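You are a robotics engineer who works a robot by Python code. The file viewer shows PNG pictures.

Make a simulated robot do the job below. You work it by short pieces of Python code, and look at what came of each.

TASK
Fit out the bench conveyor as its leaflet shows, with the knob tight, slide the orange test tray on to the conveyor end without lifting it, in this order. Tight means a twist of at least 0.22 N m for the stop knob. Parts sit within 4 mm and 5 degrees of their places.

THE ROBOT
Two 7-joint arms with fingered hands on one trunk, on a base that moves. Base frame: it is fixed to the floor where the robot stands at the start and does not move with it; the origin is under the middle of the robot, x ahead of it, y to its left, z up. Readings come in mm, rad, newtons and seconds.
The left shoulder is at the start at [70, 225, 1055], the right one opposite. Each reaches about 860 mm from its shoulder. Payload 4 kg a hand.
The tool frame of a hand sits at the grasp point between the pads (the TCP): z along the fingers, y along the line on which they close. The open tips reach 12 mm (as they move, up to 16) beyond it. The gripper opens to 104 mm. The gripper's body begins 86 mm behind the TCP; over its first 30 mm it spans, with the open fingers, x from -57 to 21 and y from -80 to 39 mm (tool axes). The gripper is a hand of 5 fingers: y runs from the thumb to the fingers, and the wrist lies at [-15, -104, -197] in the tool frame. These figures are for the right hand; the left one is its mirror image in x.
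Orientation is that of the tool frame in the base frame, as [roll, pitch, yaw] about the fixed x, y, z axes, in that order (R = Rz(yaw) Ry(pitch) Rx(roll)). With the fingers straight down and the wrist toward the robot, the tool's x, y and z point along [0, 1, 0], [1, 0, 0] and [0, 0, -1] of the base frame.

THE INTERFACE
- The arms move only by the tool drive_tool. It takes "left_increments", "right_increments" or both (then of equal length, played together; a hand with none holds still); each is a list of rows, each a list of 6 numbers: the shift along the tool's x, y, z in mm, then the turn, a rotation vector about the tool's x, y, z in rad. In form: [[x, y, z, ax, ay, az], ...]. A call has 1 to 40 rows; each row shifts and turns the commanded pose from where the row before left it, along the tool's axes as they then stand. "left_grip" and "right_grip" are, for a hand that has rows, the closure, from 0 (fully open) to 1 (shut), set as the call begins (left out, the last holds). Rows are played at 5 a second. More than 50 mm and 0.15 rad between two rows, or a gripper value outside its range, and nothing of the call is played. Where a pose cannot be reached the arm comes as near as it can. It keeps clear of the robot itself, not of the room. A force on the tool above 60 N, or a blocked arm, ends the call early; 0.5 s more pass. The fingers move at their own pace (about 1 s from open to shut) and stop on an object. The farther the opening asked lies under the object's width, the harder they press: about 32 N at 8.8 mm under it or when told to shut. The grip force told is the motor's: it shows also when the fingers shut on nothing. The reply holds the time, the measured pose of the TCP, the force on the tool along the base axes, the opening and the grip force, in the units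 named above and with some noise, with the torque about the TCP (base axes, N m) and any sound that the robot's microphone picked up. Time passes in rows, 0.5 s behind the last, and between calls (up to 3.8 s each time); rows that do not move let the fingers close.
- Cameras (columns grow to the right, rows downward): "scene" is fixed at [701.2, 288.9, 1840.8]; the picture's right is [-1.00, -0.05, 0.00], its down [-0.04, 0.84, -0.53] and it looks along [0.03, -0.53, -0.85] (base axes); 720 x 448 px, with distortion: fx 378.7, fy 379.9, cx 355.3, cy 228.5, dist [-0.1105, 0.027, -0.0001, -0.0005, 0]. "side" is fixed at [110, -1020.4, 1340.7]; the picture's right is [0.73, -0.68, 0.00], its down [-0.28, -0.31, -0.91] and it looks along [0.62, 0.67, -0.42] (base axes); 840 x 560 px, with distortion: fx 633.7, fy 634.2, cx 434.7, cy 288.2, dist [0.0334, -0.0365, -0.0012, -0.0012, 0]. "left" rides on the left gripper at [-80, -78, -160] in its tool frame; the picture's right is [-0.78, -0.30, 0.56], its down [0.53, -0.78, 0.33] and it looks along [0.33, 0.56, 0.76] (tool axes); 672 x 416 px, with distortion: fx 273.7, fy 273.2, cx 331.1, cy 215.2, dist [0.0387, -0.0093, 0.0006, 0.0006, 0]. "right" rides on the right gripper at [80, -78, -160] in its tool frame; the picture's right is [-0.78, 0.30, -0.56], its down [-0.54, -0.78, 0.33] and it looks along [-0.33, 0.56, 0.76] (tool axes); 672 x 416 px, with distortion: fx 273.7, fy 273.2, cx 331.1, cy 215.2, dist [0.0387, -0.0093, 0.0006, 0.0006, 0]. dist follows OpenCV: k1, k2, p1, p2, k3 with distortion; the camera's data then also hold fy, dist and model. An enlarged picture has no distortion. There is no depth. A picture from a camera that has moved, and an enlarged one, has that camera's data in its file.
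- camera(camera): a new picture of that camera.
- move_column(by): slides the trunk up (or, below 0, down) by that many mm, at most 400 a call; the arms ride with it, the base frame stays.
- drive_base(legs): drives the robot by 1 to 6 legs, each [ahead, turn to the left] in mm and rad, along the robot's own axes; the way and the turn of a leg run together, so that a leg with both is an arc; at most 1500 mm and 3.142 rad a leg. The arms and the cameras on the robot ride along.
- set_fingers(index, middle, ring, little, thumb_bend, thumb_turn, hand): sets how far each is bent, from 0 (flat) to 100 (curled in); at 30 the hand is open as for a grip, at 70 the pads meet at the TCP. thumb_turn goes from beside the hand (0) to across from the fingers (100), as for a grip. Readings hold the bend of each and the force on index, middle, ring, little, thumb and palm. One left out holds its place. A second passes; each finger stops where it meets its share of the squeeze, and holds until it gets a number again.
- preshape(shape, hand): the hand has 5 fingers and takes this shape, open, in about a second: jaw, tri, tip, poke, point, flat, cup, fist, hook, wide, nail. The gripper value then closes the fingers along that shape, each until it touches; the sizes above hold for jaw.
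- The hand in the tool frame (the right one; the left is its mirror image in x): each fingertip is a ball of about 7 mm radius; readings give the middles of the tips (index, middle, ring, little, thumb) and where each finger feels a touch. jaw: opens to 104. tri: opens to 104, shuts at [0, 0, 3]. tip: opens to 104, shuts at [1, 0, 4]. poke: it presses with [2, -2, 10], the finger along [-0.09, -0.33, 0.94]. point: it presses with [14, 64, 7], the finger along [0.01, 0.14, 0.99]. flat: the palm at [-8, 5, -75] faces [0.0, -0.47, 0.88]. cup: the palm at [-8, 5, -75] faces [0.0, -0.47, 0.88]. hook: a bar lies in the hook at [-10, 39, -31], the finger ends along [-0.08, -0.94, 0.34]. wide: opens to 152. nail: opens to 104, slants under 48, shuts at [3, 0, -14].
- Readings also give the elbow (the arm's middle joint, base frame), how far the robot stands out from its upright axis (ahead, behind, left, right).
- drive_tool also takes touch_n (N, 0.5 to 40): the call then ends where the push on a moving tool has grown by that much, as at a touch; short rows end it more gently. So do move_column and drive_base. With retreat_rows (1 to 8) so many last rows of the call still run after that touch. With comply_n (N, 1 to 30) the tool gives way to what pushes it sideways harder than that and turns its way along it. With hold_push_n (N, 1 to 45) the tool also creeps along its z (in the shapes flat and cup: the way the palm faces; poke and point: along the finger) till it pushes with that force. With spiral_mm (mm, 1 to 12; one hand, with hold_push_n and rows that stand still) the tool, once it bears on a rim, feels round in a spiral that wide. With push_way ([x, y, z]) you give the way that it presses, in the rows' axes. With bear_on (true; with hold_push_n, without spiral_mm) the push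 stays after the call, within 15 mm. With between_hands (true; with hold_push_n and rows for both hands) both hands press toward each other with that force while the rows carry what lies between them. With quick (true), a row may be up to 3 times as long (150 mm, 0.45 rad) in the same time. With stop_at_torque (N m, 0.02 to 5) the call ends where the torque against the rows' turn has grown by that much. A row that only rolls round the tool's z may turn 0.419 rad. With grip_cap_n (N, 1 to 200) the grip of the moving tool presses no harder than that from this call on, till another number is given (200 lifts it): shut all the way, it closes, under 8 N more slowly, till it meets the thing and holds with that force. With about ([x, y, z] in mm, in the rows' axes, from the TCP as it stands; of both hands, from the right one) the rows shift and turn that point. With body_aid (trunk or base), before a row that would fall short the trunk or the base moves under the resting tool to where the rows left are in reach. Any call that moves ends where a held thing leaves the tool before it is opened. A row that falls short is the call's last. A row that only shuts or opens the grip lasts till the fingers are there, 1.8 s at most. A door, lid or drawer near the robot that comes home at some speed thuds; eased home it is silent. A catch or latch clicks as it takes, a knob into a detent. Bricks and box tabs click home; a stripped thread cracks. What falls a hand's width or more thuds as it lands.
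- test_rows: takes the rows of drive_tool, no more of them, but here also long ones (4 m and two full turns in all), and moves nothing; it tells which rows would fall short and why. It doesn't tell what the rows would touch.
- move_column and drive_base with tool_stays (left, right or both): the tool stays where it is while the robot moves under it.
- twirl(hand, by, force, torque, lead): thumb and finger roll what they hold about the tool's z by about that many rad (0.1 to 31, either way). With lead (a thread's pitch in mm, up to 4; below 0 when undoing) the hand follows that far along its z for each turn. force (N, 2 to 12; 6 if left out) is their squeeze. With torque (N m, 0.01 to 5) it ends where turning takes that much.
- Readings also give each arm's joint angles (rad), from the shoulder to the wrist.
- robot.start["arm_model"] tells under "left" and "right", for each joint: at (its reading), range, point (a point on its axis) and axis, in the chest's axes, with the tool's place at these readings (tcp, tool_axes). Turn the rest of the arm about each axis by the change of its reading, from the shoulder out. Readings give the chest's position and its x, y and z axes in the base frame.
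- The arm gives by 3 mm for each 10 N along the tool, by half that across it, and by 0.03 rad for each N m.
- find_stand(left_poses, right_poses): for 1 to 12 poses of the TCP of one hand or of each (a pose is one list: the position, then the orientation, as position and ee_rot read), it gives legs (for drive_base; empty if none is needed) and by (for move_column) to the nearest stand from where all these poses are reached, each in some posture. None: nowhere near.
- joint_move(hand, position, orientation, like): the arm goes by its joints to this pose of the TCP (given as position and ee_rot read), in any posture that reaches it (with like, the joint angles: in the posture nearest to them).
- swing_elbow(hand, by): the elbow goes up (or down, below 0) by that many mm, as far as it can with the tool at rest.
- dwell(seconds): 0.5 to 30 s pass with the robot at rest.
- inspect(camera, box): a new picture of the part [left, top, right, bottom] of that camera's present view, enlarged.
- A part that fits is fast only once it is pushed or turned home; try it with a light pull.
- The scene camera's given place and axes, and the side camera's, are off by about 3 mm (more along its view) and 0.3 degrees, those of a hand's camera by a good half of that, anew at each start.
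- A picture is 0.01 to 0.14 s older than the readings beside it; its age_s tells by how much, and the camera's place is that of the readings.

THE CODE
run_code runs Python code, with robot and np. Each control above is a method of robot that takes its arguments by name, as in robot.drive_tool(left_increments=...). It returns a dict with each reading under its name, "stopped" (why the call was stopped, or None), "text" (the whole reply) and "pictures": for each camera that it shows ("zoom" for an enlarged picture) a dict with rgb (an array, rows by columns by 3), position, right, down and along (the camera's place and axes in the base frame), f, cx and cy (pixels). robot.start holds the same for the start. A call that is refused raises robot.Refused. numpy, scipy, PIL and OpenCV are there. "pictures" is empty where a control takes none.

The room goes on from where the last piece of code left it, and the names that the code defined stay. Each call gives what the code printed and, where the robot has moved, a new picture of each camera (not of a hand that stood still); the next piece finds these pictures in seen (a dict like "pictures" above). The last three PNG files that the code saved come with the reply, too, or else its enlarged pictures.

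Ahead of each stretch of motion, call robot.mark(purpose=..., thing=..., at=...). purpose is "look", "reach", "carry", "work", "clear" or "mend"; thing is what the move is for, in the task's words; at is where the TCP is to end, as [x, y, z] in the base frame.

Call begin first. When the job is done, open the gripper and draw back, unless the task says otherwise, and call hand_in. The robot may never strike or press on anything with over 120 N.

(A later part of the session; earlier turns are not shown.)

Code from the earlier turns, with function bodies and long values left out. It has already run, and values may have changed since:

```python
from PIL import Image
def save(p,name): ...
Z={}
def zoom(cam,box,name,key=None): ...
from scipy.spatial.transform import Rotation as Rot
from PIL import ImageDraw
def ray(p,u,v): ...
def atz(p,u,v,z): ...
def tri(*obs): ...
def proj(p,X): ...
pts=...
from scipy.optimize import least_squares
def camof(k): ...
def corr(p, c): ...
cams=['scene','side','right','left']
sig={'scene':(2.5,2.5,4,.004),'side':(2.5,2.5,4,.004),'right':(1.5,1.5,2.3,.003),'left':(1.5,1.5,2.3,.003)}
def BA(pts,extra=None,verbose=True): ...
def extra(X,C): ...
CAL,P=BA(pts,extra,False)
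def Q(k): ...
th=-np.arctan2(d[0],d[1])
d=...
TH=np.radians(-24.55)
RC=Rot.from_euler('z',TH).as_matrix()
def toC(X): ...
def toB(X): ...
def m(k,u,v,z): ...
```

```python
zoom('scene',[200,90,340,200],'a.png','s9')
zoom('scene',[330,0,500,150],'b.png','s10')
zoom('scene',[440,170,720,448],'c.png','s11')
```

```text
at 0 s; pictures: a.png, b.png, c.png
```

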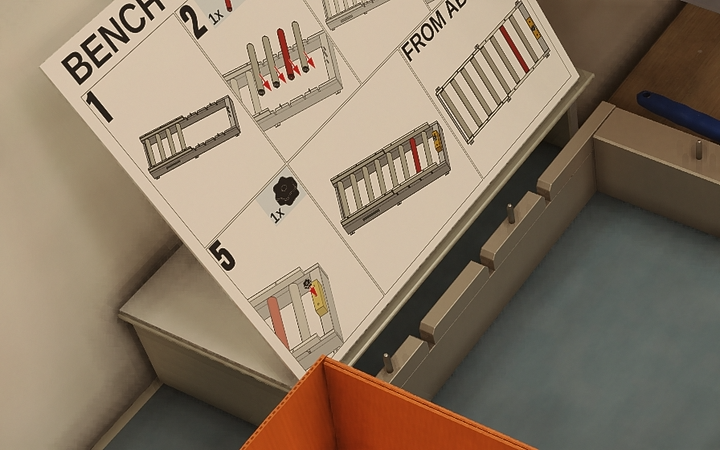

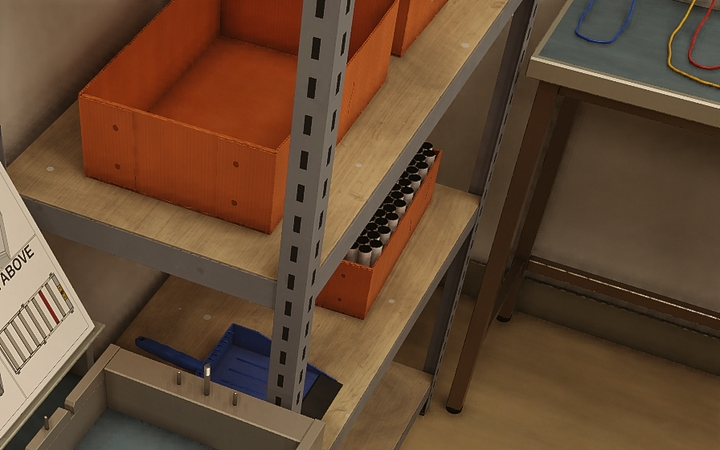

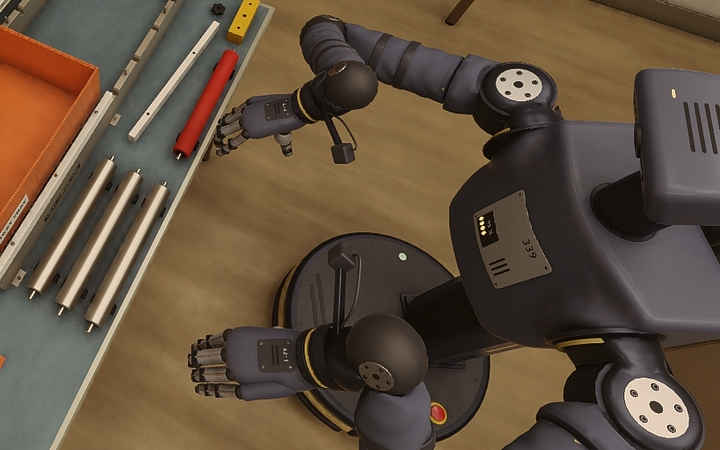

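```python
zoom('side',[560,300,760,440],'a.png','d7')
zoom('side',[340,420,480,530],'b.png','d8')
def t(*o):
    X,e=tri(*[(Q(a),u,v) for a,u,v in o]);return toC(X),e
print('box corner',t(('s10',79,94),('d6',1,1))[0] if 0 else '', t(('s10',277,150),('d6',609,390)))
def ata(k,u,v,ax,val):
    o,d=ray(Q(k),u,v);o=toC(o);d=toC(d);return o+d*(val-o[ax])/d[ax]
print('stud top',ata('s4',172,35,1,-357))
print('ledge corner',ata('d3',302,160,1,55),ata('d3',302,160,2,915),ata('d3',302,160,0,1120))
print('leaf BL',ata('d3',320,147,1,43))
print('ledge s9',m('s9',118,311,915),m('s9',594,75,915), m('s9',160,382,824.5),m('s9',95,445,824.5))
# slots near wall (top edges)
for uv in [(168,297),(190,309),(240,183),(265,195),(255,162),(278,172),(322,57),(346,67),(336,33),(357,43)]: print(uv,m('s5',*uv,892.5))
for uv in [(305,299),(328,308),(317,279),(338,288),(400,149),(420,155)]: print(uv,m('s4',*uv,892.5))
for uv in [(211,44),(250,38),(283,141),(322,134),(299,164),(340,158),(383,280),(425,272),(403,306),(444,299),(504,446),(549,435),(528,478),(575,470)]: print(uv,m('d4',*uv,892.5))
print('slot bottom',ata('d4',508,506,0,798.5),ata('d4',520,525,0,798.5),ata('d4',388,336,0,798.5),ata('d4',397,350,0,798.5))
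print('roller dia',ata('d5',251,390,1,156),ata('d5',364,388,1,156))
print('fixed rail end',ata('d2',231,409,0,798.5),ata('d2',231,447,0,798.5),ata('d2',250,408,0,812.5))
print('tray bottom',ata('d2',266,429,1,57.5),ata('d2',672,375,1,57.5))
```

```text
box corner  (array([ 943.7, -503.9, 1141.8]), [2.0, 2.0])
stud top [ 953.7 -357.   939.6]
ledge corner [1125.7   55.   907.1] [1114.8   38.   915. ] [1120.    46.1  911.2]
leaf BL [1126.6   43.   917.8]
ledge s9 [1319.5   45.8  915. ] [1118.5 -386.2  915. ] [1312.8   43.5  824.5] [1318.   123.3  824.5]
(168, 297) [812.7  20.9 892.5]
(190, 309) [799.7  22.1 892.5]
(240, 183) [812.9 -58.2 892.5]
(265, 195) [798.1 -57.5 892.5]
(255, 162) [812.2 -73.8 892.5]
(278, 172) [798.7 -73.7 892.5]
(322, 57) [ 812.  -152.7  892.5]
(346, 67) [ 797.6 -152.5  892.5]
(336, 33) [ 812.6 -171.1  892.5]
(357, 43) [ 799.5 -170.1  892.5]
(305, 299) [ 812.5 -247.7  892.5]
(328, 308) [ 798.1 -247.7  892.5]
(317, 279) [ 812.8 -264.6  892.5]
(338, 288) [ 799.4 -264.   892.5]
(400, 149) [ 812.6 -380.9  892.5]
(420, 155) [ 800.1 -382.   892.5]
(211, 44) [798.3  19.4 892.5]
(250, 38) [812.8  19.7 892.5]
(283, 141) [798.9 -58.7 892.5]
(322, 134) [812.6 -58.  892.5]
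(299, 164) [798.6 -75.6 892.5]
(340, 158) [812.6 -75.9 892.5]
(383, 280) [ 798.6 -154.1  892.5]
(425, 272) [ 812.2 -153.6  892.5]
(403, 306) [ 798.9 -170.3  892.5]
(444, 299) [ 811.9 -170.4  892.5]
(504, 446) [ 798.8 -249.1  892.5]
(549, 435) [ 812.5 -247.9  892.5]
(528, 478) [ 799.  -265.4  892.5]
(575, 470) [ 812.4 -265.9  892.5]
slot bottom [ 798.5 -253.8  876.2] [ 798.5 -262.4  875.6] [ 798.5 -159.3  876. ] [ 798.5 -167.1  875.6]
roller dia [616.3 156.  849.2] [651.5 156.  844.4]
fixed rail end [798.5  42.  921.8] [798.5  43.1 898. ] [812.5  51.5 916.6]
tray bottom [823.8  57.5 899.4] [1085.1   57.5  898.3]
at 0 s; pictures: a.png, b.png
```

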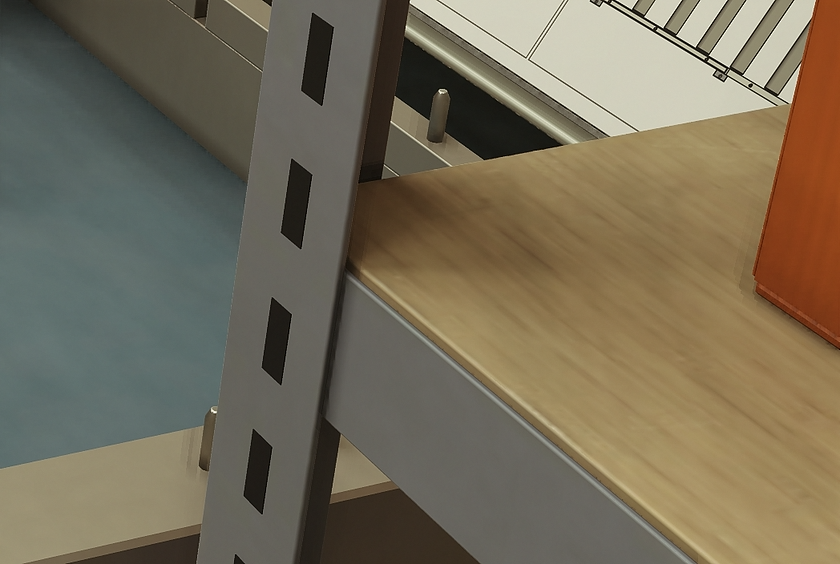

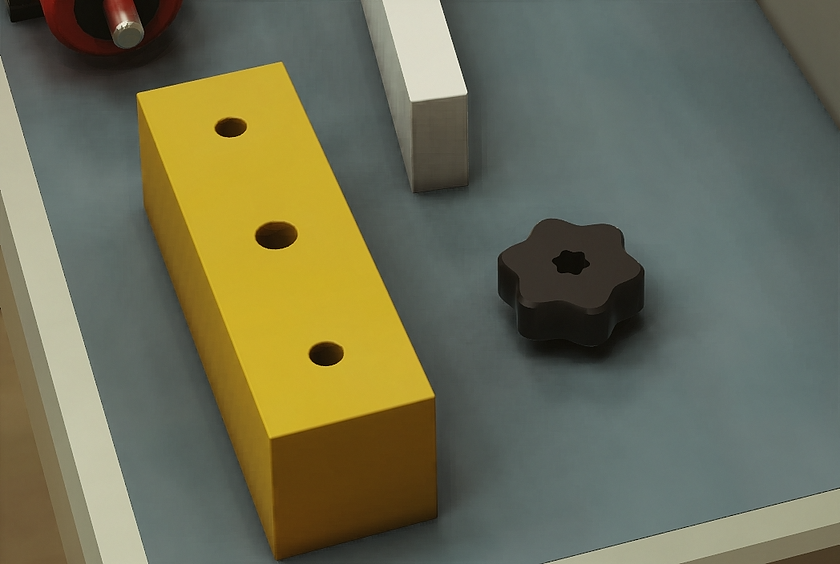

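```python
print('box bottom',t(('s10',270,233),('d7',755,292)))
zs=1021
print('post',m('s10',277,283,zs),m('s10',303,292,zs),m('s10',318,272,zs),m('d7',348,268,zs),m('d7',360,183,zs),m('d7',383,180,zs),m('d7',697,563,zs),m('d7',787,104,zs), m('s10',10,195,zs))
print('knob',[m('d8',*uv,839.3) for uv in [(499,258),(543,219),(615,226),(643,272),(598,309),(525,301),(571,262)]])
print('knob side',ata('d8',597,310,1,-343),ata('d8',597,344,1,-343))
print('yellow',[m('d8',*uv,856.8) for uv in [(137,94),(282,62),(435,396),(271,438),(215,127),(247,127),(255,235),(298,235)]],ata('d8',279,559,1,-376.8),ata('d8',437,517,1,-376))
print('railA end',m('d8',411,101,850.5),m('d8',467,95,850.5),ata('d8',414,192,1,-272.5))
print('railhole',m('d4',101,474,850.5),m('d4',126,474,850.5),'pin',ata('d4',464,345,1,-209.5),ata('d4',484,345,1,-209.5))
print('roller',[ata('d5',*uv,1,155) for uv in [(251,390),(364,388),(307,339),(307,441)]])
zoom('side',[0,20,330,440],'a.png','d9')
zoom('scene',[520,190,720,448],'b.png','s12')
zoom('side',[230,130,400,400],'c.png','d10')
```

```text
box bottom (array([ 944.1, -504.5, 1034.8]), [1.5, 1.5])
post [ 904.8 -441.3 1021. ] [ 870.4 -440.9 1021. ] [ 869.5 -483.2 1021. ] [ 876.7 -449.1 1021. ] [ 903.8 -415.3 1021. ] [ 910.3 -415.8 1021. ] [ 876.1 -565.9 1021. ] [1037.2 -415.3 1021. ] [1281.6 -437.5 1021. ]
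knob [array([ 698.7, -320. ,  839.3]), array([ 712.4, -310.5,  839.3]), array([ 727.4, -318.1,  839.3]), array([ 728.2, -334.8,  839.3]), array([ 714.6, -343.1,  839.3]), array([ 699.9, -335.5,  839.3]), array([ 713.9, -326.5,  839.3])]
knob side [ 714.4 -343.   839. ] [ 714.4 -343.   829.3]
yellow [array([ 628.9, -257.9,  856.8]), array([ 664.4, -256.9,  856.8]), array([ 667.2, -376. ,  856.8]), array([ 631.9, -376.9,  856.8]), array([ 643.6, -275.6,  856.8]), array([ 650.7, -278. ,  856.8]), array([ 643.5, -315.2,  856.8]), array([ 652.6, -318.3,  856.8])] [ 632.3 -376.8  823.7] [ 667.  -376.   823.7]
railA end [ 691.7 -273.1  850.5] [ 705.  -275.1  850.5] [ 692.1 -272.5  822.8]
railhole [ 706.7 -166.   850.5] [ 713.7 -168.3  850.5] pin [ 802.5 -209.5  901. ] [ 808.6 -209.5  899.8]
roller [array([616.2, 155. , 849.6]), array([651.3, 155. , 844.9]), array([634.9, 155. , 864.6]), array([632. , 155. , 829.2])]
at 0 s; pictures: a.png, b.png, c.png
```

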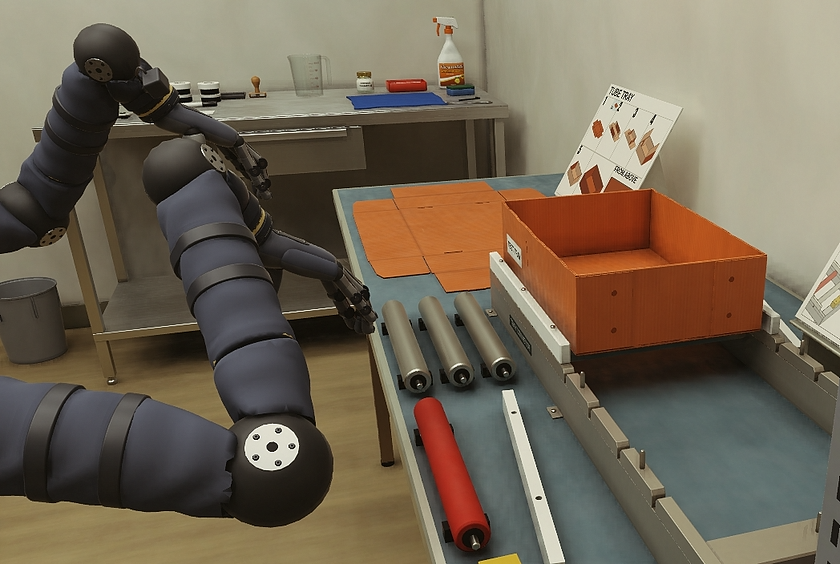

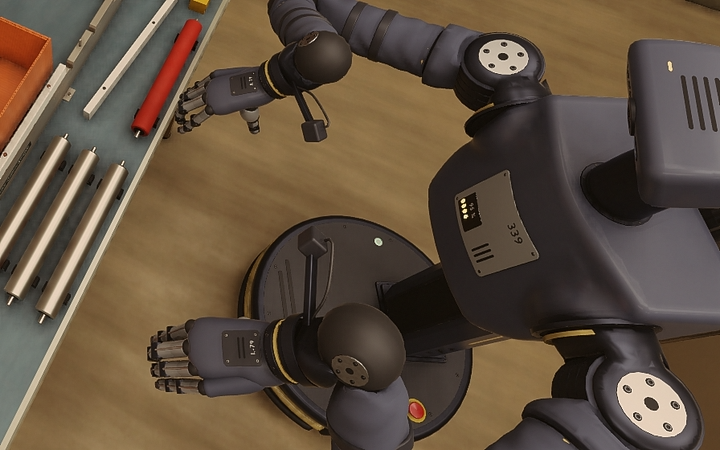

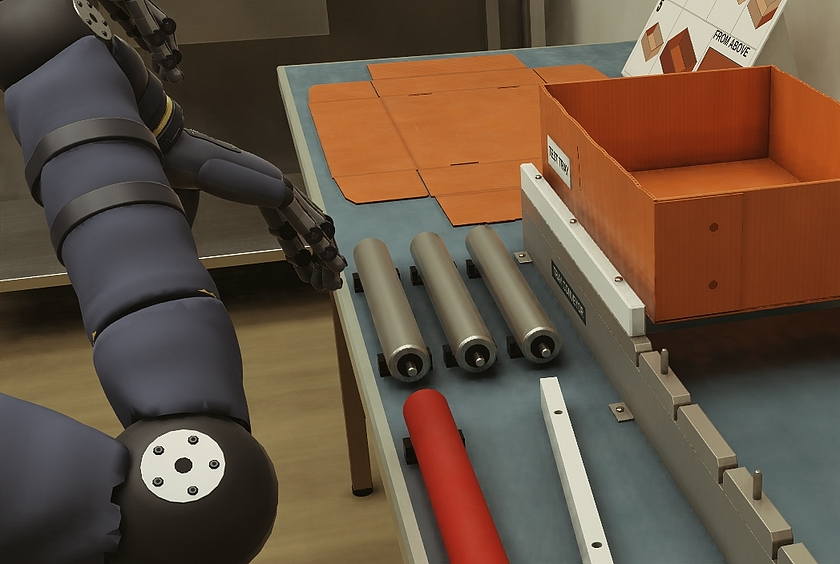

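```python
def aty(k,u,v,y=1.6):
    o,d=ray(Q(k),u,v);return o+d*(y-o[1])/d[1]
for n,uv in dict(plate_top=(518,218),plate_bot=(467,236),chest_sil=(433,228),chest_sil2=(440,262),colbase=(384,310),col_top=(441,285),neck=(582,190),head=(637,140),base_front=(240,310)).items(): print(n,aty('s12',*uv))
zs=1034.8
print('post',m('s10',277,283,zs),m('s10',303,292,zs),m('s10',318,272,zs),m('d7',348,268,zs),m('d7',360,183,zs),m('d7',697,563,zs),m('d7',787,104,zs), m('s10',10,195,zs))
print('leg',m('s6',547,172,0),m('d10',361,492,0))
pr=corr(robot.start['pictures']['right'],CAL['right'])
print(toC(atz(pr,278,385,0)))
zoom('right',[230,280,430,416],'a.png','r3')
zoom('left',[200,100,500,416],'b.png','l3')
zoom('scene',[385,205,515,290],'c.png','s13')
```

```text
plate_top [ 102.3    1.6 1043.3]
plate_bot [122.    1.6 953.5]
chest_sil [187.    1.6 981.9]
chest_sil2 [ 85.9   1.6 805.6]
colbase [ -4.    1.6 383. ]
col_top [  2.    1.6 646.7]
neck [  94.2    1.6 1153.5]
head [ 137.3    1.6 1291.7]
base_front [305.2   1.6 284.7]
post [ 898.2 -424.6 1034.8] [ 864.5 -424.2 1034.8] [ 863.6 -465.8 1034.8] [ 861.6 -467.8 1034.8] [ 887.5 -435.4 1034.8] [ 860.9 -579.5 1034.8] [1015.1 -435.4 1034.8] [1268.8 -420.9 1034.8]
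leg [ 641.6 -362.     0. ] [ 649.9 1391.7    0. ]
[ 653.2 -377.1    0. ]
at 0 s; pictures: a.png, b.png, c.png
```

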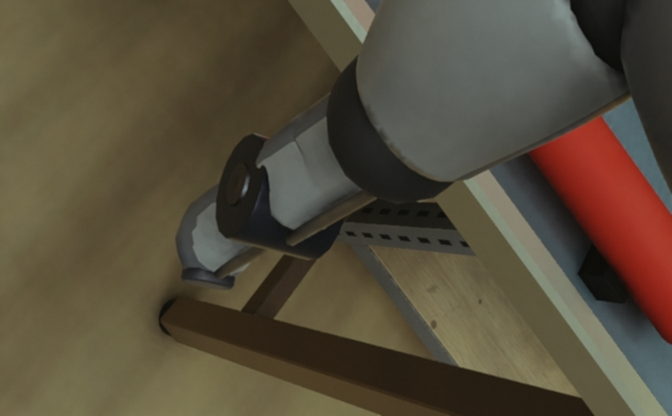

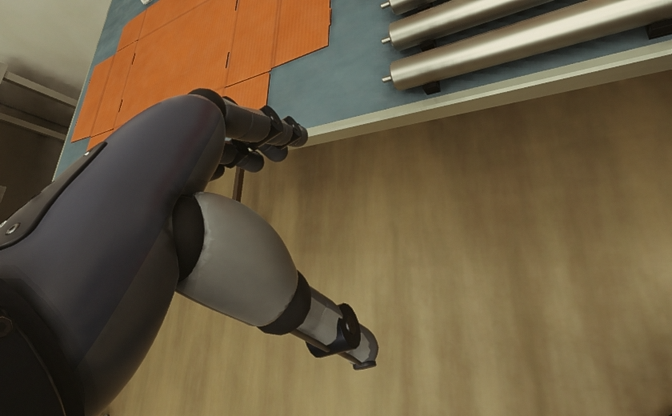

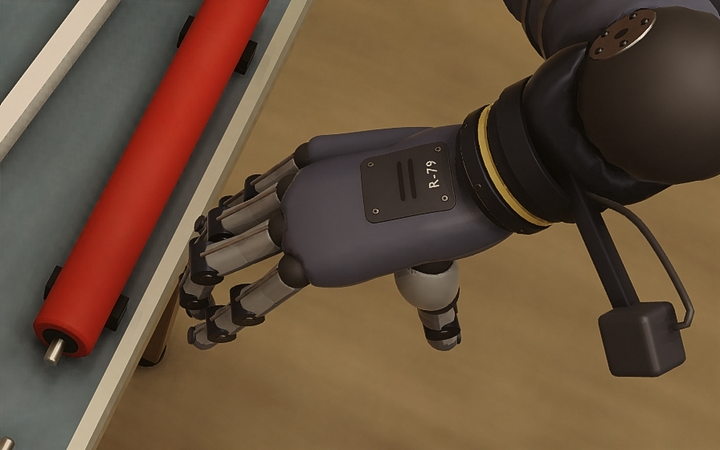

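```python
zoom('side',[180,180,320,280],'a.png','d11')
def pose(r,h):
    return np.array(r[h+'_position'],float),Rot.from_euler('xyz',r[h+'_ee_rot']).as_matrix()
def mark_img(k,Xs,name,rad=None,p=None):
    p=p or Q(k); im=Image.fromarray(np.asarray(p['rgb']).astype(np.uint8)).convert('RGB'); d=ImageDraw.Draw(im)
    for X in np.atleast_2d(Xs):
        u,v=proj(p,X); rr=2 if rad is None else rad*p['f']/((X-p['position'])@p['along'])
        d.ellipse([u-rr,v-rr,u+rr,v+rr],outline=(0,255,0))
    im.save(name)
p0,R0=pose(robot.start,'right'); tips=p0+np.array(robot.start['right_fingertips'])@R0.T
mark_img('d11',tips,'a.png',7); mark_img('s13',tips,'b.png',7)
zoom('right',[260,150,420,400],'c.png','r4'); mark_img('r4',tips,'c.png',7)
```

```text
at 0 s; pictures: a.png, b.png, c.png
```

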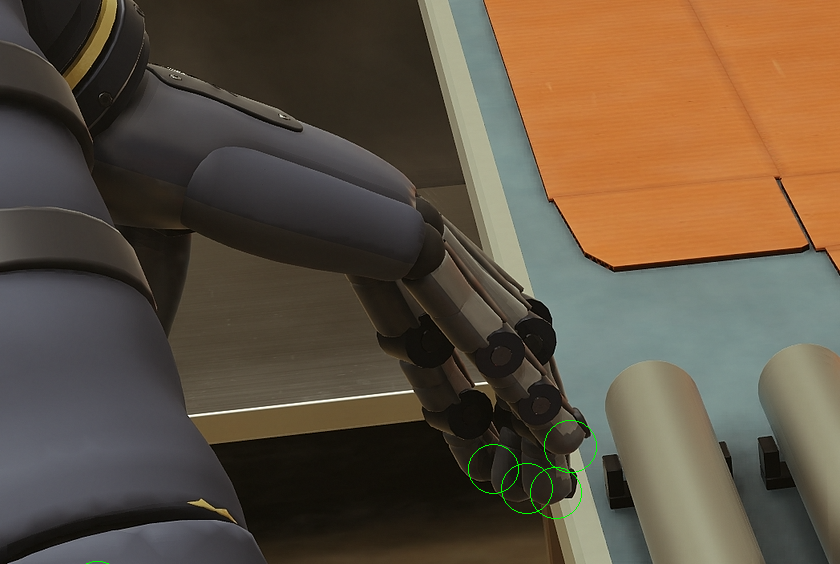

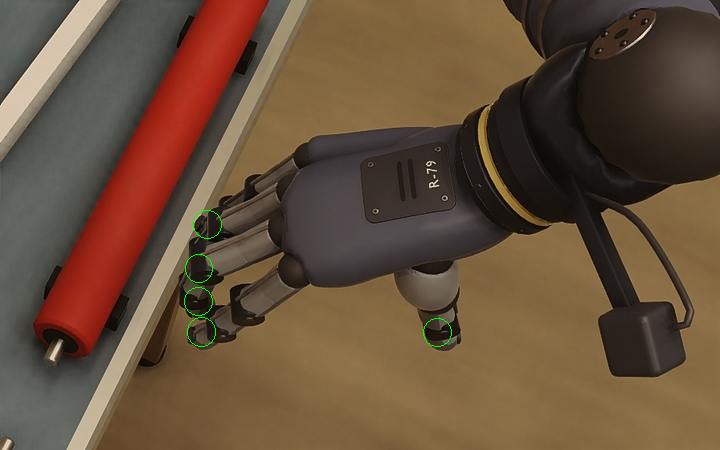

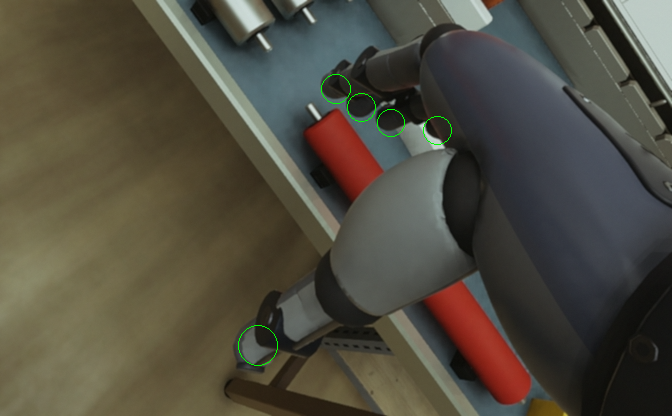

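```python
AM=robot.start['arm_model']
def skew(a): return np.array([[0,-a[2],a[1]],[a[2],0,-a[0]],[-a[1],a[0],0]])
ARM={}
for h in ('left','right'):
    a=AM[h]; ax=np.array(a['axis']);ax/=np.linalg.norm(ax,axis=1)[:,None]
    T=np.array(a['tool_axes']).T;U,_,Vt=np.linalg.svd(T)
    ARM[h]=dict(q0=np.array(a['at']),lo=np.array(a['range'])[:,0],hi=np.array(a['range'])[:,1],pt=np.array(a['point']),ax=ax,K=[skew(v) for v in ax],K2=[skew(v)@skew(v) for v in ax],tcp=np.array(a['tcp']),R=U@Vt)
def fk(h,q):
    A=ARM[h];R=np.eye(3);t=np.zeros(3);ps=np.zeros((7,3));axs=np.zeros((7,3))
    for i in range(7):
        ps[i]=R@A['pt'][i]+t;axs[i]=R@A['ax'][i];d=q[i]-A['q0'][i]
        Ri=np.eye(3)+np.sin(d)*A['K'][i]+(1-np.cos(d))*A['K2'][i]
        t=t+R@(A['pt'][i]-Ri@A['pt'][i]);R=R@Ri
    return R@A['tcp']+t,R@A['R'],ps,axs
def rv(R): return Rot.from_matrix(R).as_rotvec()
def jac(p,ps,axs): return np.vstack([np.cross(axs,p-ps).T/300,axs.T])
def ik(h,p,R,q,it=40):
    q=q.copy()
    for _ in range(it):
        pp,RR,ps,axs=fk(h,q);e=np.r_[(p-pp)/300,rv(R@RR.T)]
        if np.linalg.norm(e)<3e-4: return q,True
        J=jac(pp,ps,axs);dq=J.T@np.linalg.solve(J@J.T+1e-3*np.eye(6),e);q+=dq*min(1,0.5/np.abs(dq).max())
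    return q,False
R0=np.array([[0,1,0],[1,0,0],[0,0,-1.]])
def ori(psi,tau=0,roll=0):
    return Rot.from_euler('z',psi,degrees=True).as_matrix()@R0@Rot.from_euler('y',roll,degrees=True).as_matrix()@Rot.from_euler('x',-tau,degrees=True).as_matrix()
BOX={'bench':([595,-405,750],[1320,1430,823.5]),'tray':([823,57.5,898],[1084,448,1004]),'wallN':([798,-382,820],[813,460,893]),'wallF':([1094,-382,820],[1109,460,893]),
 'railN':([798,42,820],[813,460,920]),'end':([798,-382,820],[1109,-333,893]),'post':([860,-468,0],[900,-423,2000]),'shelf':([860,-1300,990],[1300,-423,1036]),'sbox':([940,-900,1030],[1210,-500,1145]),
 'wall':([1318,-1500,0],[1400,1500,2500]),'ledge':([1119,-388,820],[1320,48,915])}
for i in range(10): BOX['leaf%d'%i]=([1126+15.4*i,-378,915+26*i],[1320,45,941+26*i])
BL=np.array([v[0] for v in BOX.values()],float);BH=np.array([v[1] for v in BOX.values()],float);BN=list(BOX)
def boxd(X,L,H): return np.linalg.norm(np.maximum(np.maximum(L[None]-X[:,None],X[:,None]-H[None]),0),axis=2)
SL=np.array([[-110,-165,-250],[-80,-90,100],[-110,-60,-1100.]]);SH=np.array([[130,165,100],[140,90,330],[10,60,-250.]])
def spheres(h,q):
    p,R,ps,_=fk(h,q);s=1 if h=='right' else -1
    S=[ps[1]+(ps[3]-ps[1])*f for f in (.6,.8,1)]+[ps[3]+(ps[5]-ps[3])*f for f in (.2,.4,.6,.8,1)]
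    r=[58,55,58,50,52,50,46,48]
    for x,rr in [((-15,-70,-152),45),((80,-78,-165),27),((0,-35,-108),26),((-33,-30,-108),26),((2,5,-80),20),((-38,5,-80),20)]:
        S.append(p+R@np.array([s*x[0],x[1],x[2]]));r.append(rr)
    return np.array(S),np.array(r)
def chestT(st):
    return np.array([st[0],st[1],st[3]]),Rot.from_euler('z',st[2],degrees=True).as_matrix()
def score(h,q,st):
    c,Rc=chestT(st);S,r=spheres(h,q)
    D=boxd(S@Rc.T+c,BL,BH)-r[:,None];i=np.unravel_index(D.argmin(),D.shape)
    ds=(boxd(S,SL,SH)-r[:,None])[1:].min()
    A=ARM[h];mg=np.minimum(q-A['lo'],A['hi']-q)
    return mg.min(),int(mg.argmin())+1,D.min(),(int(i[0]),BN[i[1]]),ds
def family(h,pC,RCc,st,n=44,seed=None):
    c,Rc=chestT(st);p=Rc.T@(np.array(pC,float)-c);R=Rc.T@RCc
    q,ok=ik(h,p,R,ARM[h]['q0'] if seed is None else seed,80)
    if not ok: return []
    out=[q]
    for sg in (1,-1):
        qq=q.copy();prev=None
        for k in range(n//2):
            pp,_,ps,axs=fk(h,qq);nv=np.linalg.svd(jac(pp,ps,axs))[2][-1]
            if prev is None: nv=nv*sg*np.sign(nv[2])
            elif nv@prev<0: nv=-nv
            prev=nv;qq,ok=ik(h,p,R,qq+0.2*nv,6)
            if not ok: break
            out=out+[qq] if sg>0 else [qq]+out
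    return out
def best(h,pC,Rr,st):
    F=family(h,pC,Rr,st);res=[]
    for q in F:
        s=score(h,q,st);res.append((min(s[0]/0.5,s[2]/50,(s[4]+10)/50),q,s))
    if not res: return (-9,None,None),0
    return max(res,key=lambda x:x[0]),sum(x[0]>0 for x in res)
import time
TL={'R1':((634,292,846),ori(0,0)),'R3':((750,292,846),ori(0,10)),'S1':((953.5,28,880),ori(-90,-45)),'S2':((953.5,-67,880),ori(-90,-25)),'S4':((953.5,-257,880),ori(-90,-10)),
'red':((634,-68,846),ori(0,-10)),'railA':((718,-96,840),ori(-6,0)),'railAp':((805,-137,910),ori(0,0)),'railB':((1205,260,842),ori(-10,-15)),'railBp':((1101,-137,912),ori(0,10)),
'stop':((648,-316,845),ori(0,0)),'stopP':((953.5,-357,915),ori(-90,0)),'knob':((714,-326,833),ori(-45,0)),'knobP':((953.5,-357,950),ori(-70,0))}
def report(h,T,st):
    print('stand',st)
    for k,(p,R) in T.items():
        (v,q,s),n=best(h,p,R,st)
        if q is None: print('  ',k,'unreachable');continue
        c,Rc=chestT(st);print('  ',k,round(v,2),n,'lim',round(s[0],2),s[1],'room',round(s[2]),s[3],'self',round(s[4]),'elbow',Rc@fk(h,q)[2][3]+c,np.round(q,1))
t0=time.time()
for st in [(390,-120,0,1250),(320,-80,-20,1250),(290,-20,-35,1250)]: report('left',TL,st)
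print(time.time()-t0)
```

```text
stand (390, -120, 0, 1250)
   R1 0.42 29 lim 0.21 4 room 83 (12, 'bench') self 144 elbow [ 534.5  415.9 1334.1] [-0.6  2.  -0.8  2.3 -0.8 -0.8  2.5]
   R3 0.73 22 lim 0.37 4 room 37 (12, 'railN') self 181 elbow [ 513.6  428.8 1290.1] [-0.7  1.8 -0.5  2.1 -0.6 -0.7  2.3]
   S1 0.97 21 lim 0.5 6 room 48 (8, 'tray') self 168 elbow [ 764.   189.1 1151.6] [ 1.3  0.3 -1.5  1.2  1.2 -1.5 -0.7]
   S2 1.36 22 lim 0.68 2 room 73 (5, 'tray') self 166 elbow [ 769.2  176.4 1158. ] [ 1.3  0.3 -1.6  1.2  1.5 -1.2 -0.7]
   S4 0.54 18 lim 0.27 2 room 67 (12, 'end') self 133 elbow [ 769.2   42.6 1151.5] [ 1.3 -0.1 -1.5  0.8  1.6 -1.  -0.8]
   red 0.15 14 lim 0.09 3 room 80 (12, 'bench') self -3 elbow [ 788.3   70.1 1236.3] [ 1.6 -0.1 -2.5  2.4  0.6 -1.4  2.8]
   railA 0.56 17 lim 0.28 4 room 56 (13, 'wallN') self 21 elbow [553.8 223.2 956. ] [ 0.3  0.4 -1.2  2.2 -0.2 -1.7  1.2]
   railAp 0.88 20 lim 0.44 4 room 77 (13, 'wallN') self 133 elbow [ 782.1  162.  1203. ] [ 1.4  0.2 -2.   2.1  0.7 -1.5  2. ]
   railB unreachable
   railBp 0.7 18 lim 0.47 2 room 35 (12, 'leaf1') self 133 elbow [ 756.8  109.  1104.8] [ 1.1  0.1 -1.3  1.   0.3 -1.1  1.1]
   stop -0.19 0 lim 0.07 6 room 82 (13, 'bench') self -20 elbow [ 660.9  -14.5 1016.4] [ 0.7 -0.3 -1.8  1.7  0.2 -1.9  1.8]
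   stopP -0.04 0 lim -0.02 2 room 41 (12, 'shelf') self 112 elbow [ 743.2  -47.9 1175.1] [ 1.3 -0.4 -1.6  0.4  2.  -1.  -1. ]
   knob 0.69 12 lim 0.35 2 room 37 (13, 'wallN') self 65 elbow [ 680.    66.8 1006.5] [ 0.7 -0.1 -1.6  1.7  0.2 -1.3  1. ]
   knobP 0.33 15 lim 0.16 2 room 41 (12, 'shelf') self 131 elbow [ 767.2    8.2 1176.3] [ 1.3 -0.2 -1.5  0.8  1.4 -0.9 -0.2]
stand (320, -80, -20, 1250)
   R1 0.4 25 lim 0.2 4 room 83 (12, 'bench') self 163 elbow [ 626.5  383.8 1328.2] [-0.6  1.9 -1.1  2.3 -0.9 -1.   2.8]
   R3 0.71 27 lim 0.36 4 room 37 (13, 'railN') self 206 elbow [ 589.3  405.8 1315.7] [-0.1  1.8 -1.2  2.2 -0.7 -0.8  2.6]
   S1 0.97 25 lim 0.55 6 room 48 (8, 'tray') self 200 elbow [ 771.1  191.2 1165.8] [ 1.3  0.7 -1.5  1.2  1.3 -1.5 -0.6]
   S2 1.72 27 lim 0.87 3 room 86 (5, 'tray') self 200 elbow [ 780.7  175.6 1191.3] [ 1.4  0.6 -1.7  1.2  1.6 -1.1 -0.7]
   S4 1.21 23 lim 0.61 2 room 67 (12, 'end') self 161 elbow [ 775.2   44.5 1163.1] [ 1.3  0.2 -1.6  0.8  1.7 -1.  -0.8]
   red 0.23 18 lim 0.12 4 room 80 (13, 'bench') self 8 elbow [521.3 235.1 950.7] [-0.   0.5 -0.9  2.4 -0.2 -1.9  1.3]
   railA 0.56 19 lim 0.28 4 room 56 (13, 'wallN') self 24 elbow [505.8 202.3 936.3] [-0.   0.4 -0.7  2.2 -0.3 -1.6  1. ]
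   railAp 0.88 20 lim 0.44 4 room 77 (13, 'wallN') self 188 elbow [ 782.7  165.5 1191.3] [ 1.4  0.6 -1.9  2.1  0.6 -1.6  2. ]
   railB unreachable
   railBp 0.7 23 lim 0.52 2 room 35 (12, 'leaf1') self 110 elbow [ 710.4   50.7 1038.7] [ 0.8  0.1 -0.4  1.  -0.1 -1.1  0.7]
   stop 0.48 14 lim 0.24 2 room 82 (12, 'bench') self 108 elbow [ 720.8  -62.7 1133.3] [ 1.2 -0.2 -1.9  1.6  0.7 -1.7  2.3]
   stopP 0.65 23 lim 0.32 2 room 41 (12, 'shelf') self 142 elbow [ 747.4  -44.8 1179.3] [ 1.4 -0.1 -1.6  0.4  2.1 -0.9 -1. ]
   knob 0.74 16 lim 0.45 2 room 37 (13, 'wallN') self 30 elbow [603.8  56.4 955.6] [ 0.4  0.1 -1.   1.7  0.  -1.4  0.6]
   knobP 0.81 22 lim 0.44 2 room 41 (12, 'shelf') self 140 elbow [ 750.5   -2.  1130. ] [ 1.2  0.  -1.   0.8  1.1 -1.  -0.3]
stand (290, -20, -35, 1250)
   R1 0.3 15 lim 0.15 4 room 83 (13, 'bench') self 151 elbow [ 683.6  376.1 1304. ] [-0.4  1.8 -1.5  2.4 -0.8 -1.2  2.8]
   R3 0.6 21 lim 0.3 4 room 37 (13, 'railN') self 203 elbow [ 638.4  404.8 1315.9] [ 0.3  1.8 -1.8  2.2 -0.7 -1.   2.7]
   S1 0.97 30 lim 0.53 6 room 48 (8, 'tray') self 220 elbow [ 785.2  203.5 1162.9] [ 1.2  0.9 -1.4  1.3  1.3 -1.5 -0.6]
   S2 1.67 35 lim 0.88 6 room 84 (5, 'tray') self 220 elbow [ 794.6  187.7 1187.4] [ 1.3  0.8 -1.6  1.2  1.6 -1.1 -0.6]
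   S4 1.33 35 lim 0.67 3 room 67 (12, 'end') self 184 elbow [ 793.2   44.6 1199.9] [ 1.4  0.4 -1.9  0.8  2.1 -0.8 -0.8]
   red 0.27 20 lim 0.13 4 room 47 (2, 'tray') self 67 elbow [ 737.6  205.5 1064.6] [ 0.7  0.8 -1.6  2.4  0.3 -1.9  2.1]
   railA 0.58 20 lim 0.29 4 room 56 (13, 'wallN') self 22 elbow [490.4 191.8 926.7] [-0.1  0.2 -0.4  2.2 -0.4 -1.6  0.9]
   railAp 0.89 21 lim 0.45 4 room 77 (13, 'wallN') self 206 elbow [ 803.5  151.6 1212.1] [ 1.4  0.7 -1.9  2.1  0.7 -1.6  2.1]
   railB unreachable
   railBp 0.7 34 lim 0.56 2 room 35 (12, 'leaf1') self 110 elbow [ 701.1   31.7 1026.1] [ 0.8  0.2 -0.   1.1 -0.3 -1.1  0.6]
   stop 0.7 18 lim 0.35 2 room 82 (13, 'bench') self 145 elbow [ 720.5  -88.4 1183.6] [ 1.4 -0.  -2.1  1.6  0.9 -1.6  2.4]
   stopP 0.74 33 lim 0.37 4 room 41 (12, 'shelf') self 151 elbow [ 746.   -39.  1150.6] [ 1.2  0.1 -0.9  0.4  1.3 -1.  -0.9]
   knob 0.74 17 lim 0.48 2 room 37 (13, 'wallN') self 31 elbow [596.5  53.8 950.3] [ 0.4  0.1 -0.7  1.7 -0.  -1.4  0.6]
   knobP 0.81 26 lim 0.55 3 room 41 (12, 'shelf') self 176 elbow [ 783.7    2.9 1240.7] [ 1.6  0.3 -2.   0.8  2.  -0.6 -0.2]
4.765665292739868
at 0 s; pictures: none, as the robot has not moved
```

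```python
TL={'R1':((634,292,846),ori(0,0)),'R3':((750,292,846),ori(0,10)),'S1':((953.5,28,880),ori(-90,-55)),'S2':((953.5,-67,880),ori(-90,-10)),'S4':((953.5,-257,880),ori(-90,-10)),
'railBp':((805,-137,910),ori(0,-10)),'stop':((648,-316,845),ori(0,0)),'stopP':((953.5,-357,915),ori(-90,0)),'knob':((714,-326,833),ori(-45,0)),'knobP':((953.5,-357,950),ori(-70,0)),'tray0':((953,470,960),ori(0,0))}
TR={'red':((634,-68,846),ori(0,-10)),'S3':((953.5,-162,880),ori(90,-10)),'railA':((718,-96,840),ori(-6,10)),'railAp':((1101,-137,915),ori(0,10))}
for st in [(350,-60,-10,1250),(340,-60,-10,1220),(330,-50,-14,1250)]:
    report('left',TL,st);report('right',TR,st)
for st in [(520,-90,-10,1250),(520,-90,-10,1300),(500,-92,-14,1250)]:
    report('left',{'railB':((1205,260,842),ori(-10.5,-10)),'railB2':((1205,260,1040),ori(-10.5,-10))},st)
```

```text
stand (350, -60, -10, 1250)
   R1 0.23 20 lim 0.11 4 room 83 (12, 'bench') self 114 elbow [ 599.7  441.1 1314.6] [-0.8  1.9 -0.7  2.4 -0.7 -1.   2.5]
   R3 0.56 21 lim 0.28 4 room 37 (12, 'railN') self 164 elbow [ 561.4  461.3 1286.8] [-0.6  1.8 -0.6  2.2 -0.5 -0.8  2.3]
   S1 1.14 23 lim 0.57 3 room 71 (8, 'tray') self 168 elbow [ 785.4  143.  1205.7] [ 1.5  0.2 -2.   1.   1.5 -1.4 -0.6]
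   S2 0.91 23 lim 0.84 2 room 45 (8, 'tray') self 172 elbow [ 753.   223.7 1121. ] [ 1.1  0.4 -1.3  1.2  1.5 -1.2 -0.8]
   S4 0.46 19 lim 0.23 2 room 67 (12, 'end') self 133 elbow [ 750.4   20.4 1165.9] [ 1.3 -0.2 -1.6  0.5  1.8 -1.  -0.9]
   railBp 1.19 20 lim 0.6 3 room 76 (13, 'wallN') self 174 elbow [ 788.1  161.1 1239.3] [ 1.6  0.3 -2.   1.9  1.  -1.3  2. ]
   stop 0.17 7 lim 0.09 2 room 82 (12, 'bench') self 39 elbow [ 626.7   -3.4 1010.4] [ 0.7 -0.3 -1.6  1.5  0.  -1.9  1.7]
   stopP unreachable
   knob 0.67 12 lim 0.34 2 room 37 (13, 'wallN') self 90 elbow [ 700.5   64.9 1042.1] [ 0.9 -0.1 -1.6  1.5  0.3 -1.2  1.1]
   knobP 0.23 15 lim 0.12 2 room 41 (12, 'shelf') self 129 elbow [ 739.5  -14.  1192.7] [ 1.4 -0.3 -1.6  0.5  1.7 -0.8 -0.4]
   tray0 0.42 36 lim 1.04 6 room 21 (12, 'tray') self 257 elbow [ 539.3  454.5 1152. ] [ 0.1  1.3  0.   1.4  1.3 -1.  -0. ]
stand (350, -60, -10, 1250)
   red 0.73 16 lim 0.36 4 room 80 (13, 'bench') self 38 elbow [ 673.4 -368.  1117.9] [ 1.2  0.1 -2.   2.2  0.6 -1.6  2. ]
   S3 0.96 22 lim 0.48 2 room 79 (4, 'post') self 150 elbow [ 692.1 -354.7 1160.8] [ 1.3  0.1 -1.6  0.7  1.8 -1.2 -1.2]
   railA 0.75 17 lim 0.38 6 room 73 (12, 'wallN') self 31 elbow [ 489.3 -386.7  952.4] [ 0.4  0.3 -1.4  2.1 -0.4 -1.6  1.3]
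   railAp 0.61 18 lim 0.3 2 room 37 (12, 'leaf1') self 136 elbow [ 697.4 -296.6 1158.8] [ 1.3 -0.1 -1.6  0.6  0.7 -0.7  0.9]
stand (340, -60, -10, 1220)
   R1 0.09 26 lim 0.05 4 room 83 (12, 'bench') self 118 elbow [ 587.8  431.1 1322. ] [-0.6  2.  -0.9  2.5 -0.7 -1.   2.6]
   R3 0.45 22 lim 0.23 4 room 37 (12, 'railN') self 171 elbow [ 543.6  459.5 1283.7] [-0.4  1.8 -0.7  2.3 -0.5 -0.8  2.3]
   S1 1.14 23 lim 0.57 6 room 71 (8, 'tray') self 169 elbow [ 777.2  143.6 1191.9] [ 1.5  0.2 -2.   1.   1.6 -1.4 -0.6]
   S2 0.91 19 lim 0.86 2 room 45 (8, 'tray') self 181 elbow [ 754.9  225.2 1123.7] [ 1.2  0.5 -1.4  1.2  1.6 -1.1 -0.8]
   S4 0.44 18 lim 0.22 2 room 67 (12, 'end') self 136 elbow [ 742.9   17.  1151.7] [ 1.4 -0.2 -1.6  0.4  1.8 -1.1 -0.9]
   railBp 1.25 21 lim 0.62 4 room 76 (13, 'wallN') self 176 elbow [ 777.9  166.8 1228.9] [ 1.6  0.3 -1.9  1.9  1.  -1.4  1.9]
   stop 0.16 9 lim 0.08 2 room 82 (13, 'bench') self 67 elbow [ 650.3  -10.7 1013.6] [ 0.8 -0.3 -1.6  1.5  0.2 -1.9  1.8]
   stopP unreachable
   knob 0.69 14 lim 0.34 2 room 37 (13, 'wallN') self 100 elbow [ 702.    64.9 1026.4] [ 0.9 -0.1 -1.6  1.6  0.4 -1.3  1.1]
   knobP 0.18 14 lim 0.09 2 room 41 (12, 'shelf') self 129 elbow [ 727.8  -21.5 1178.6] [ 1.4 -0.3 -1.6  0.4  1.7 -0.9 -0.4]
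   tray0 0.42 37 lim 0.95 6 room 21 (12, 'tray') self 256 elbow [ 541.4  451.5 1123.5] [ 0.2  1.3  0.   1.3  1.2 -1.1 -0.1]
stand (340, -60, -10, 1220)
   red 0.65 18 lim 0.33 4 room 80 (12, 'bench') self 48 elbow [ 672.4 -369.7 1111.2] [ 1.3  0.1 -2.   2.2  0.6 -1.6  2. ]
   S3 0.93 22 lim 0.46 2 room 83 (4, 'post') self 152 elbow [ 686.8 -350.1 1145.7] [ 1.3  0.1 -1.5  0.7  1.9 -1.2 -1.2]
   railA 0.72 18 lim 0.36 6 room 73 (12, 'wallN') self 65 elbow [ 687.3 -354.6 1151.7] [ 1.4  0.1 -2.2  2.1  0.4 -1.6  2.3]
   railAp 0.57 18 lim 0.29 2 room 37 (12, 'leaf1') self 139 elbow [ 691.5 -291.5 1144.5] [ 1.3 -0.1 -1.5  0.6  0.8 -0.8  0.8]
stand (330, -50, -14, 1250)
   R1 0.23 20 lim 0.11 4 room 83 (12, 'bench') self 119 elbow [ 612.7  433.2 1314.7] [-0.8  1.9 -0.8  2.4 -0.7 -1.1  2.6]
   R3 0.58 21 lim 0.29 4 room 37 (12, 'railN') self 173 elbow [ 576.5  454.8 1292.9] [-0.6  1.8 -0.6  2.2 -0.5 -0.9  2.4]
   S1 1.18 24 lim 0.59 3 room 71 (8, 'tray') self 172 elbow [ 779.2  139.3 1202.8] [ 1.4  0.3 -2.   0.9  1.5 -1.4 -0.6]
   S2 0.91 24 lim 0.85 6 room 45 (8, 'tray') self 177 elbow [ 749.5  220.  1122.8] [ 1.1  0.5 -1.2  1.1  1.5 -1.2 -0.8]
   S4 0.47 21 lim 0.24 2 room 67 (12, 'end') self 134 elbow [ 736.3    4.4 1166.5] [ 1.3 -0.2 -1.6  0.3  1.9 -1.  -1. ]
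   railBp 1.22 20 lim 0.61 3 room 76 (13, 'wallN') self 180 elbow [ 782.3  163.3 1236.3] [ 1.6  0.3 -2.   1.9  1.  -1.3  1.9]
   stop 0.26 10 lim 0.13 2 room 82 (13, 'bench') self 62 elbow [ 640.7   -6.3 1029. ] [ 0.8 -0.3 -1.6  1.4  0.2 -1.9  1.8]
   stopP unreachable
   knob 0.74 14 lim 0.39 2 room 37 (13, 'wallN') self 95 elbow [ 694.7   65.8 1042.3] [ 0.9 -0.  -1.5  1.5  0.3 -1.2  1.1]
   knobP 0.27 16 lim 0.13 2 room 41 (12, 'shelf') self 131 elbow [ 725.   -26.4 1193.1] [ 1.4 -0.3 -1.6  0.4  1.7 -0.8 -0.4]
   tray0 0.42 18 lim 1.0 2 room 21 (12, 'tray') self 269 elbow [ 550.5  467.  1243.7] [ 0.1  1.6 -0.4  1.3  1.6 -0.6  0. ]
stand (330, -50, -14, 1250)
   red 0.85 17 lim 0.42 4 room 80 (13, 'bench') self 58 elbow [ 635.8 -377.6 1126.9] [ 1.2  0.1 -2.   2.1  0.6 -1.5  1.9]
   S3 unreachable
   railA 0.91 18 lim 0.45 6 room 73 (12, 'wallN') self 44 elbow [ 458.3 -375.4  953.6] [ 0.4  0.2 -1.3  2.  -0.3 -1.6  1.2]
   railAp unreachable
stand (520, -90, -10, 1250)
   railB 0.55 24 lim 0.36 3 room 27 (7, 'tray') self 165 elbow [ 956.1   97.5 1217.7] [ 1.5  0.1  2.2  1.1 -1.3 -0.8 -1.4]
   railB2 1.35 36 lim 0.73 6 room 68 (13, 'wall') self 239 elbow [ 843.6  365.4 1202.8] [ 1.2  1.1 -1.   1.3  1.3 -1.3  0.1]
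stand (520, -90, -10, 1300)
   railB 0.55 35 lim 0.4 3 room 27 (7, 'tray') self 161 elbow [ 948.6  108.1 1221. ] [ 1.4  0.1  2.2  0.9 -1.2 -0.8 -1.4]
   railB2 1.35 36 lim 0.73 6 room 68 (13, 'wall') self 229 elbow [ 840.5  353.8 1204.4] [ 1.   1.  -0.8  1.3  1.1 -1.3  0.1]
stand (500, -92, -14, 1250)
   railB 0.55 25 lim 0.34 3 room 27 (7, 'tray') self 174 elbow [ 951.   101.6 1216.5] [ 1.5  0.2  2.2  1.  -1.3 -0.8 -1.4]
   railB2 1.35 36 lim 0.68 6 room 68 (13, 'wall') self 240 elbow [ 842.2  348.5 1189.2] [ 1.1  1.1 -0.8  1.2  1.2 -1.3  0.1]
at 0 s; pictures: none, as the robot has not moved
```

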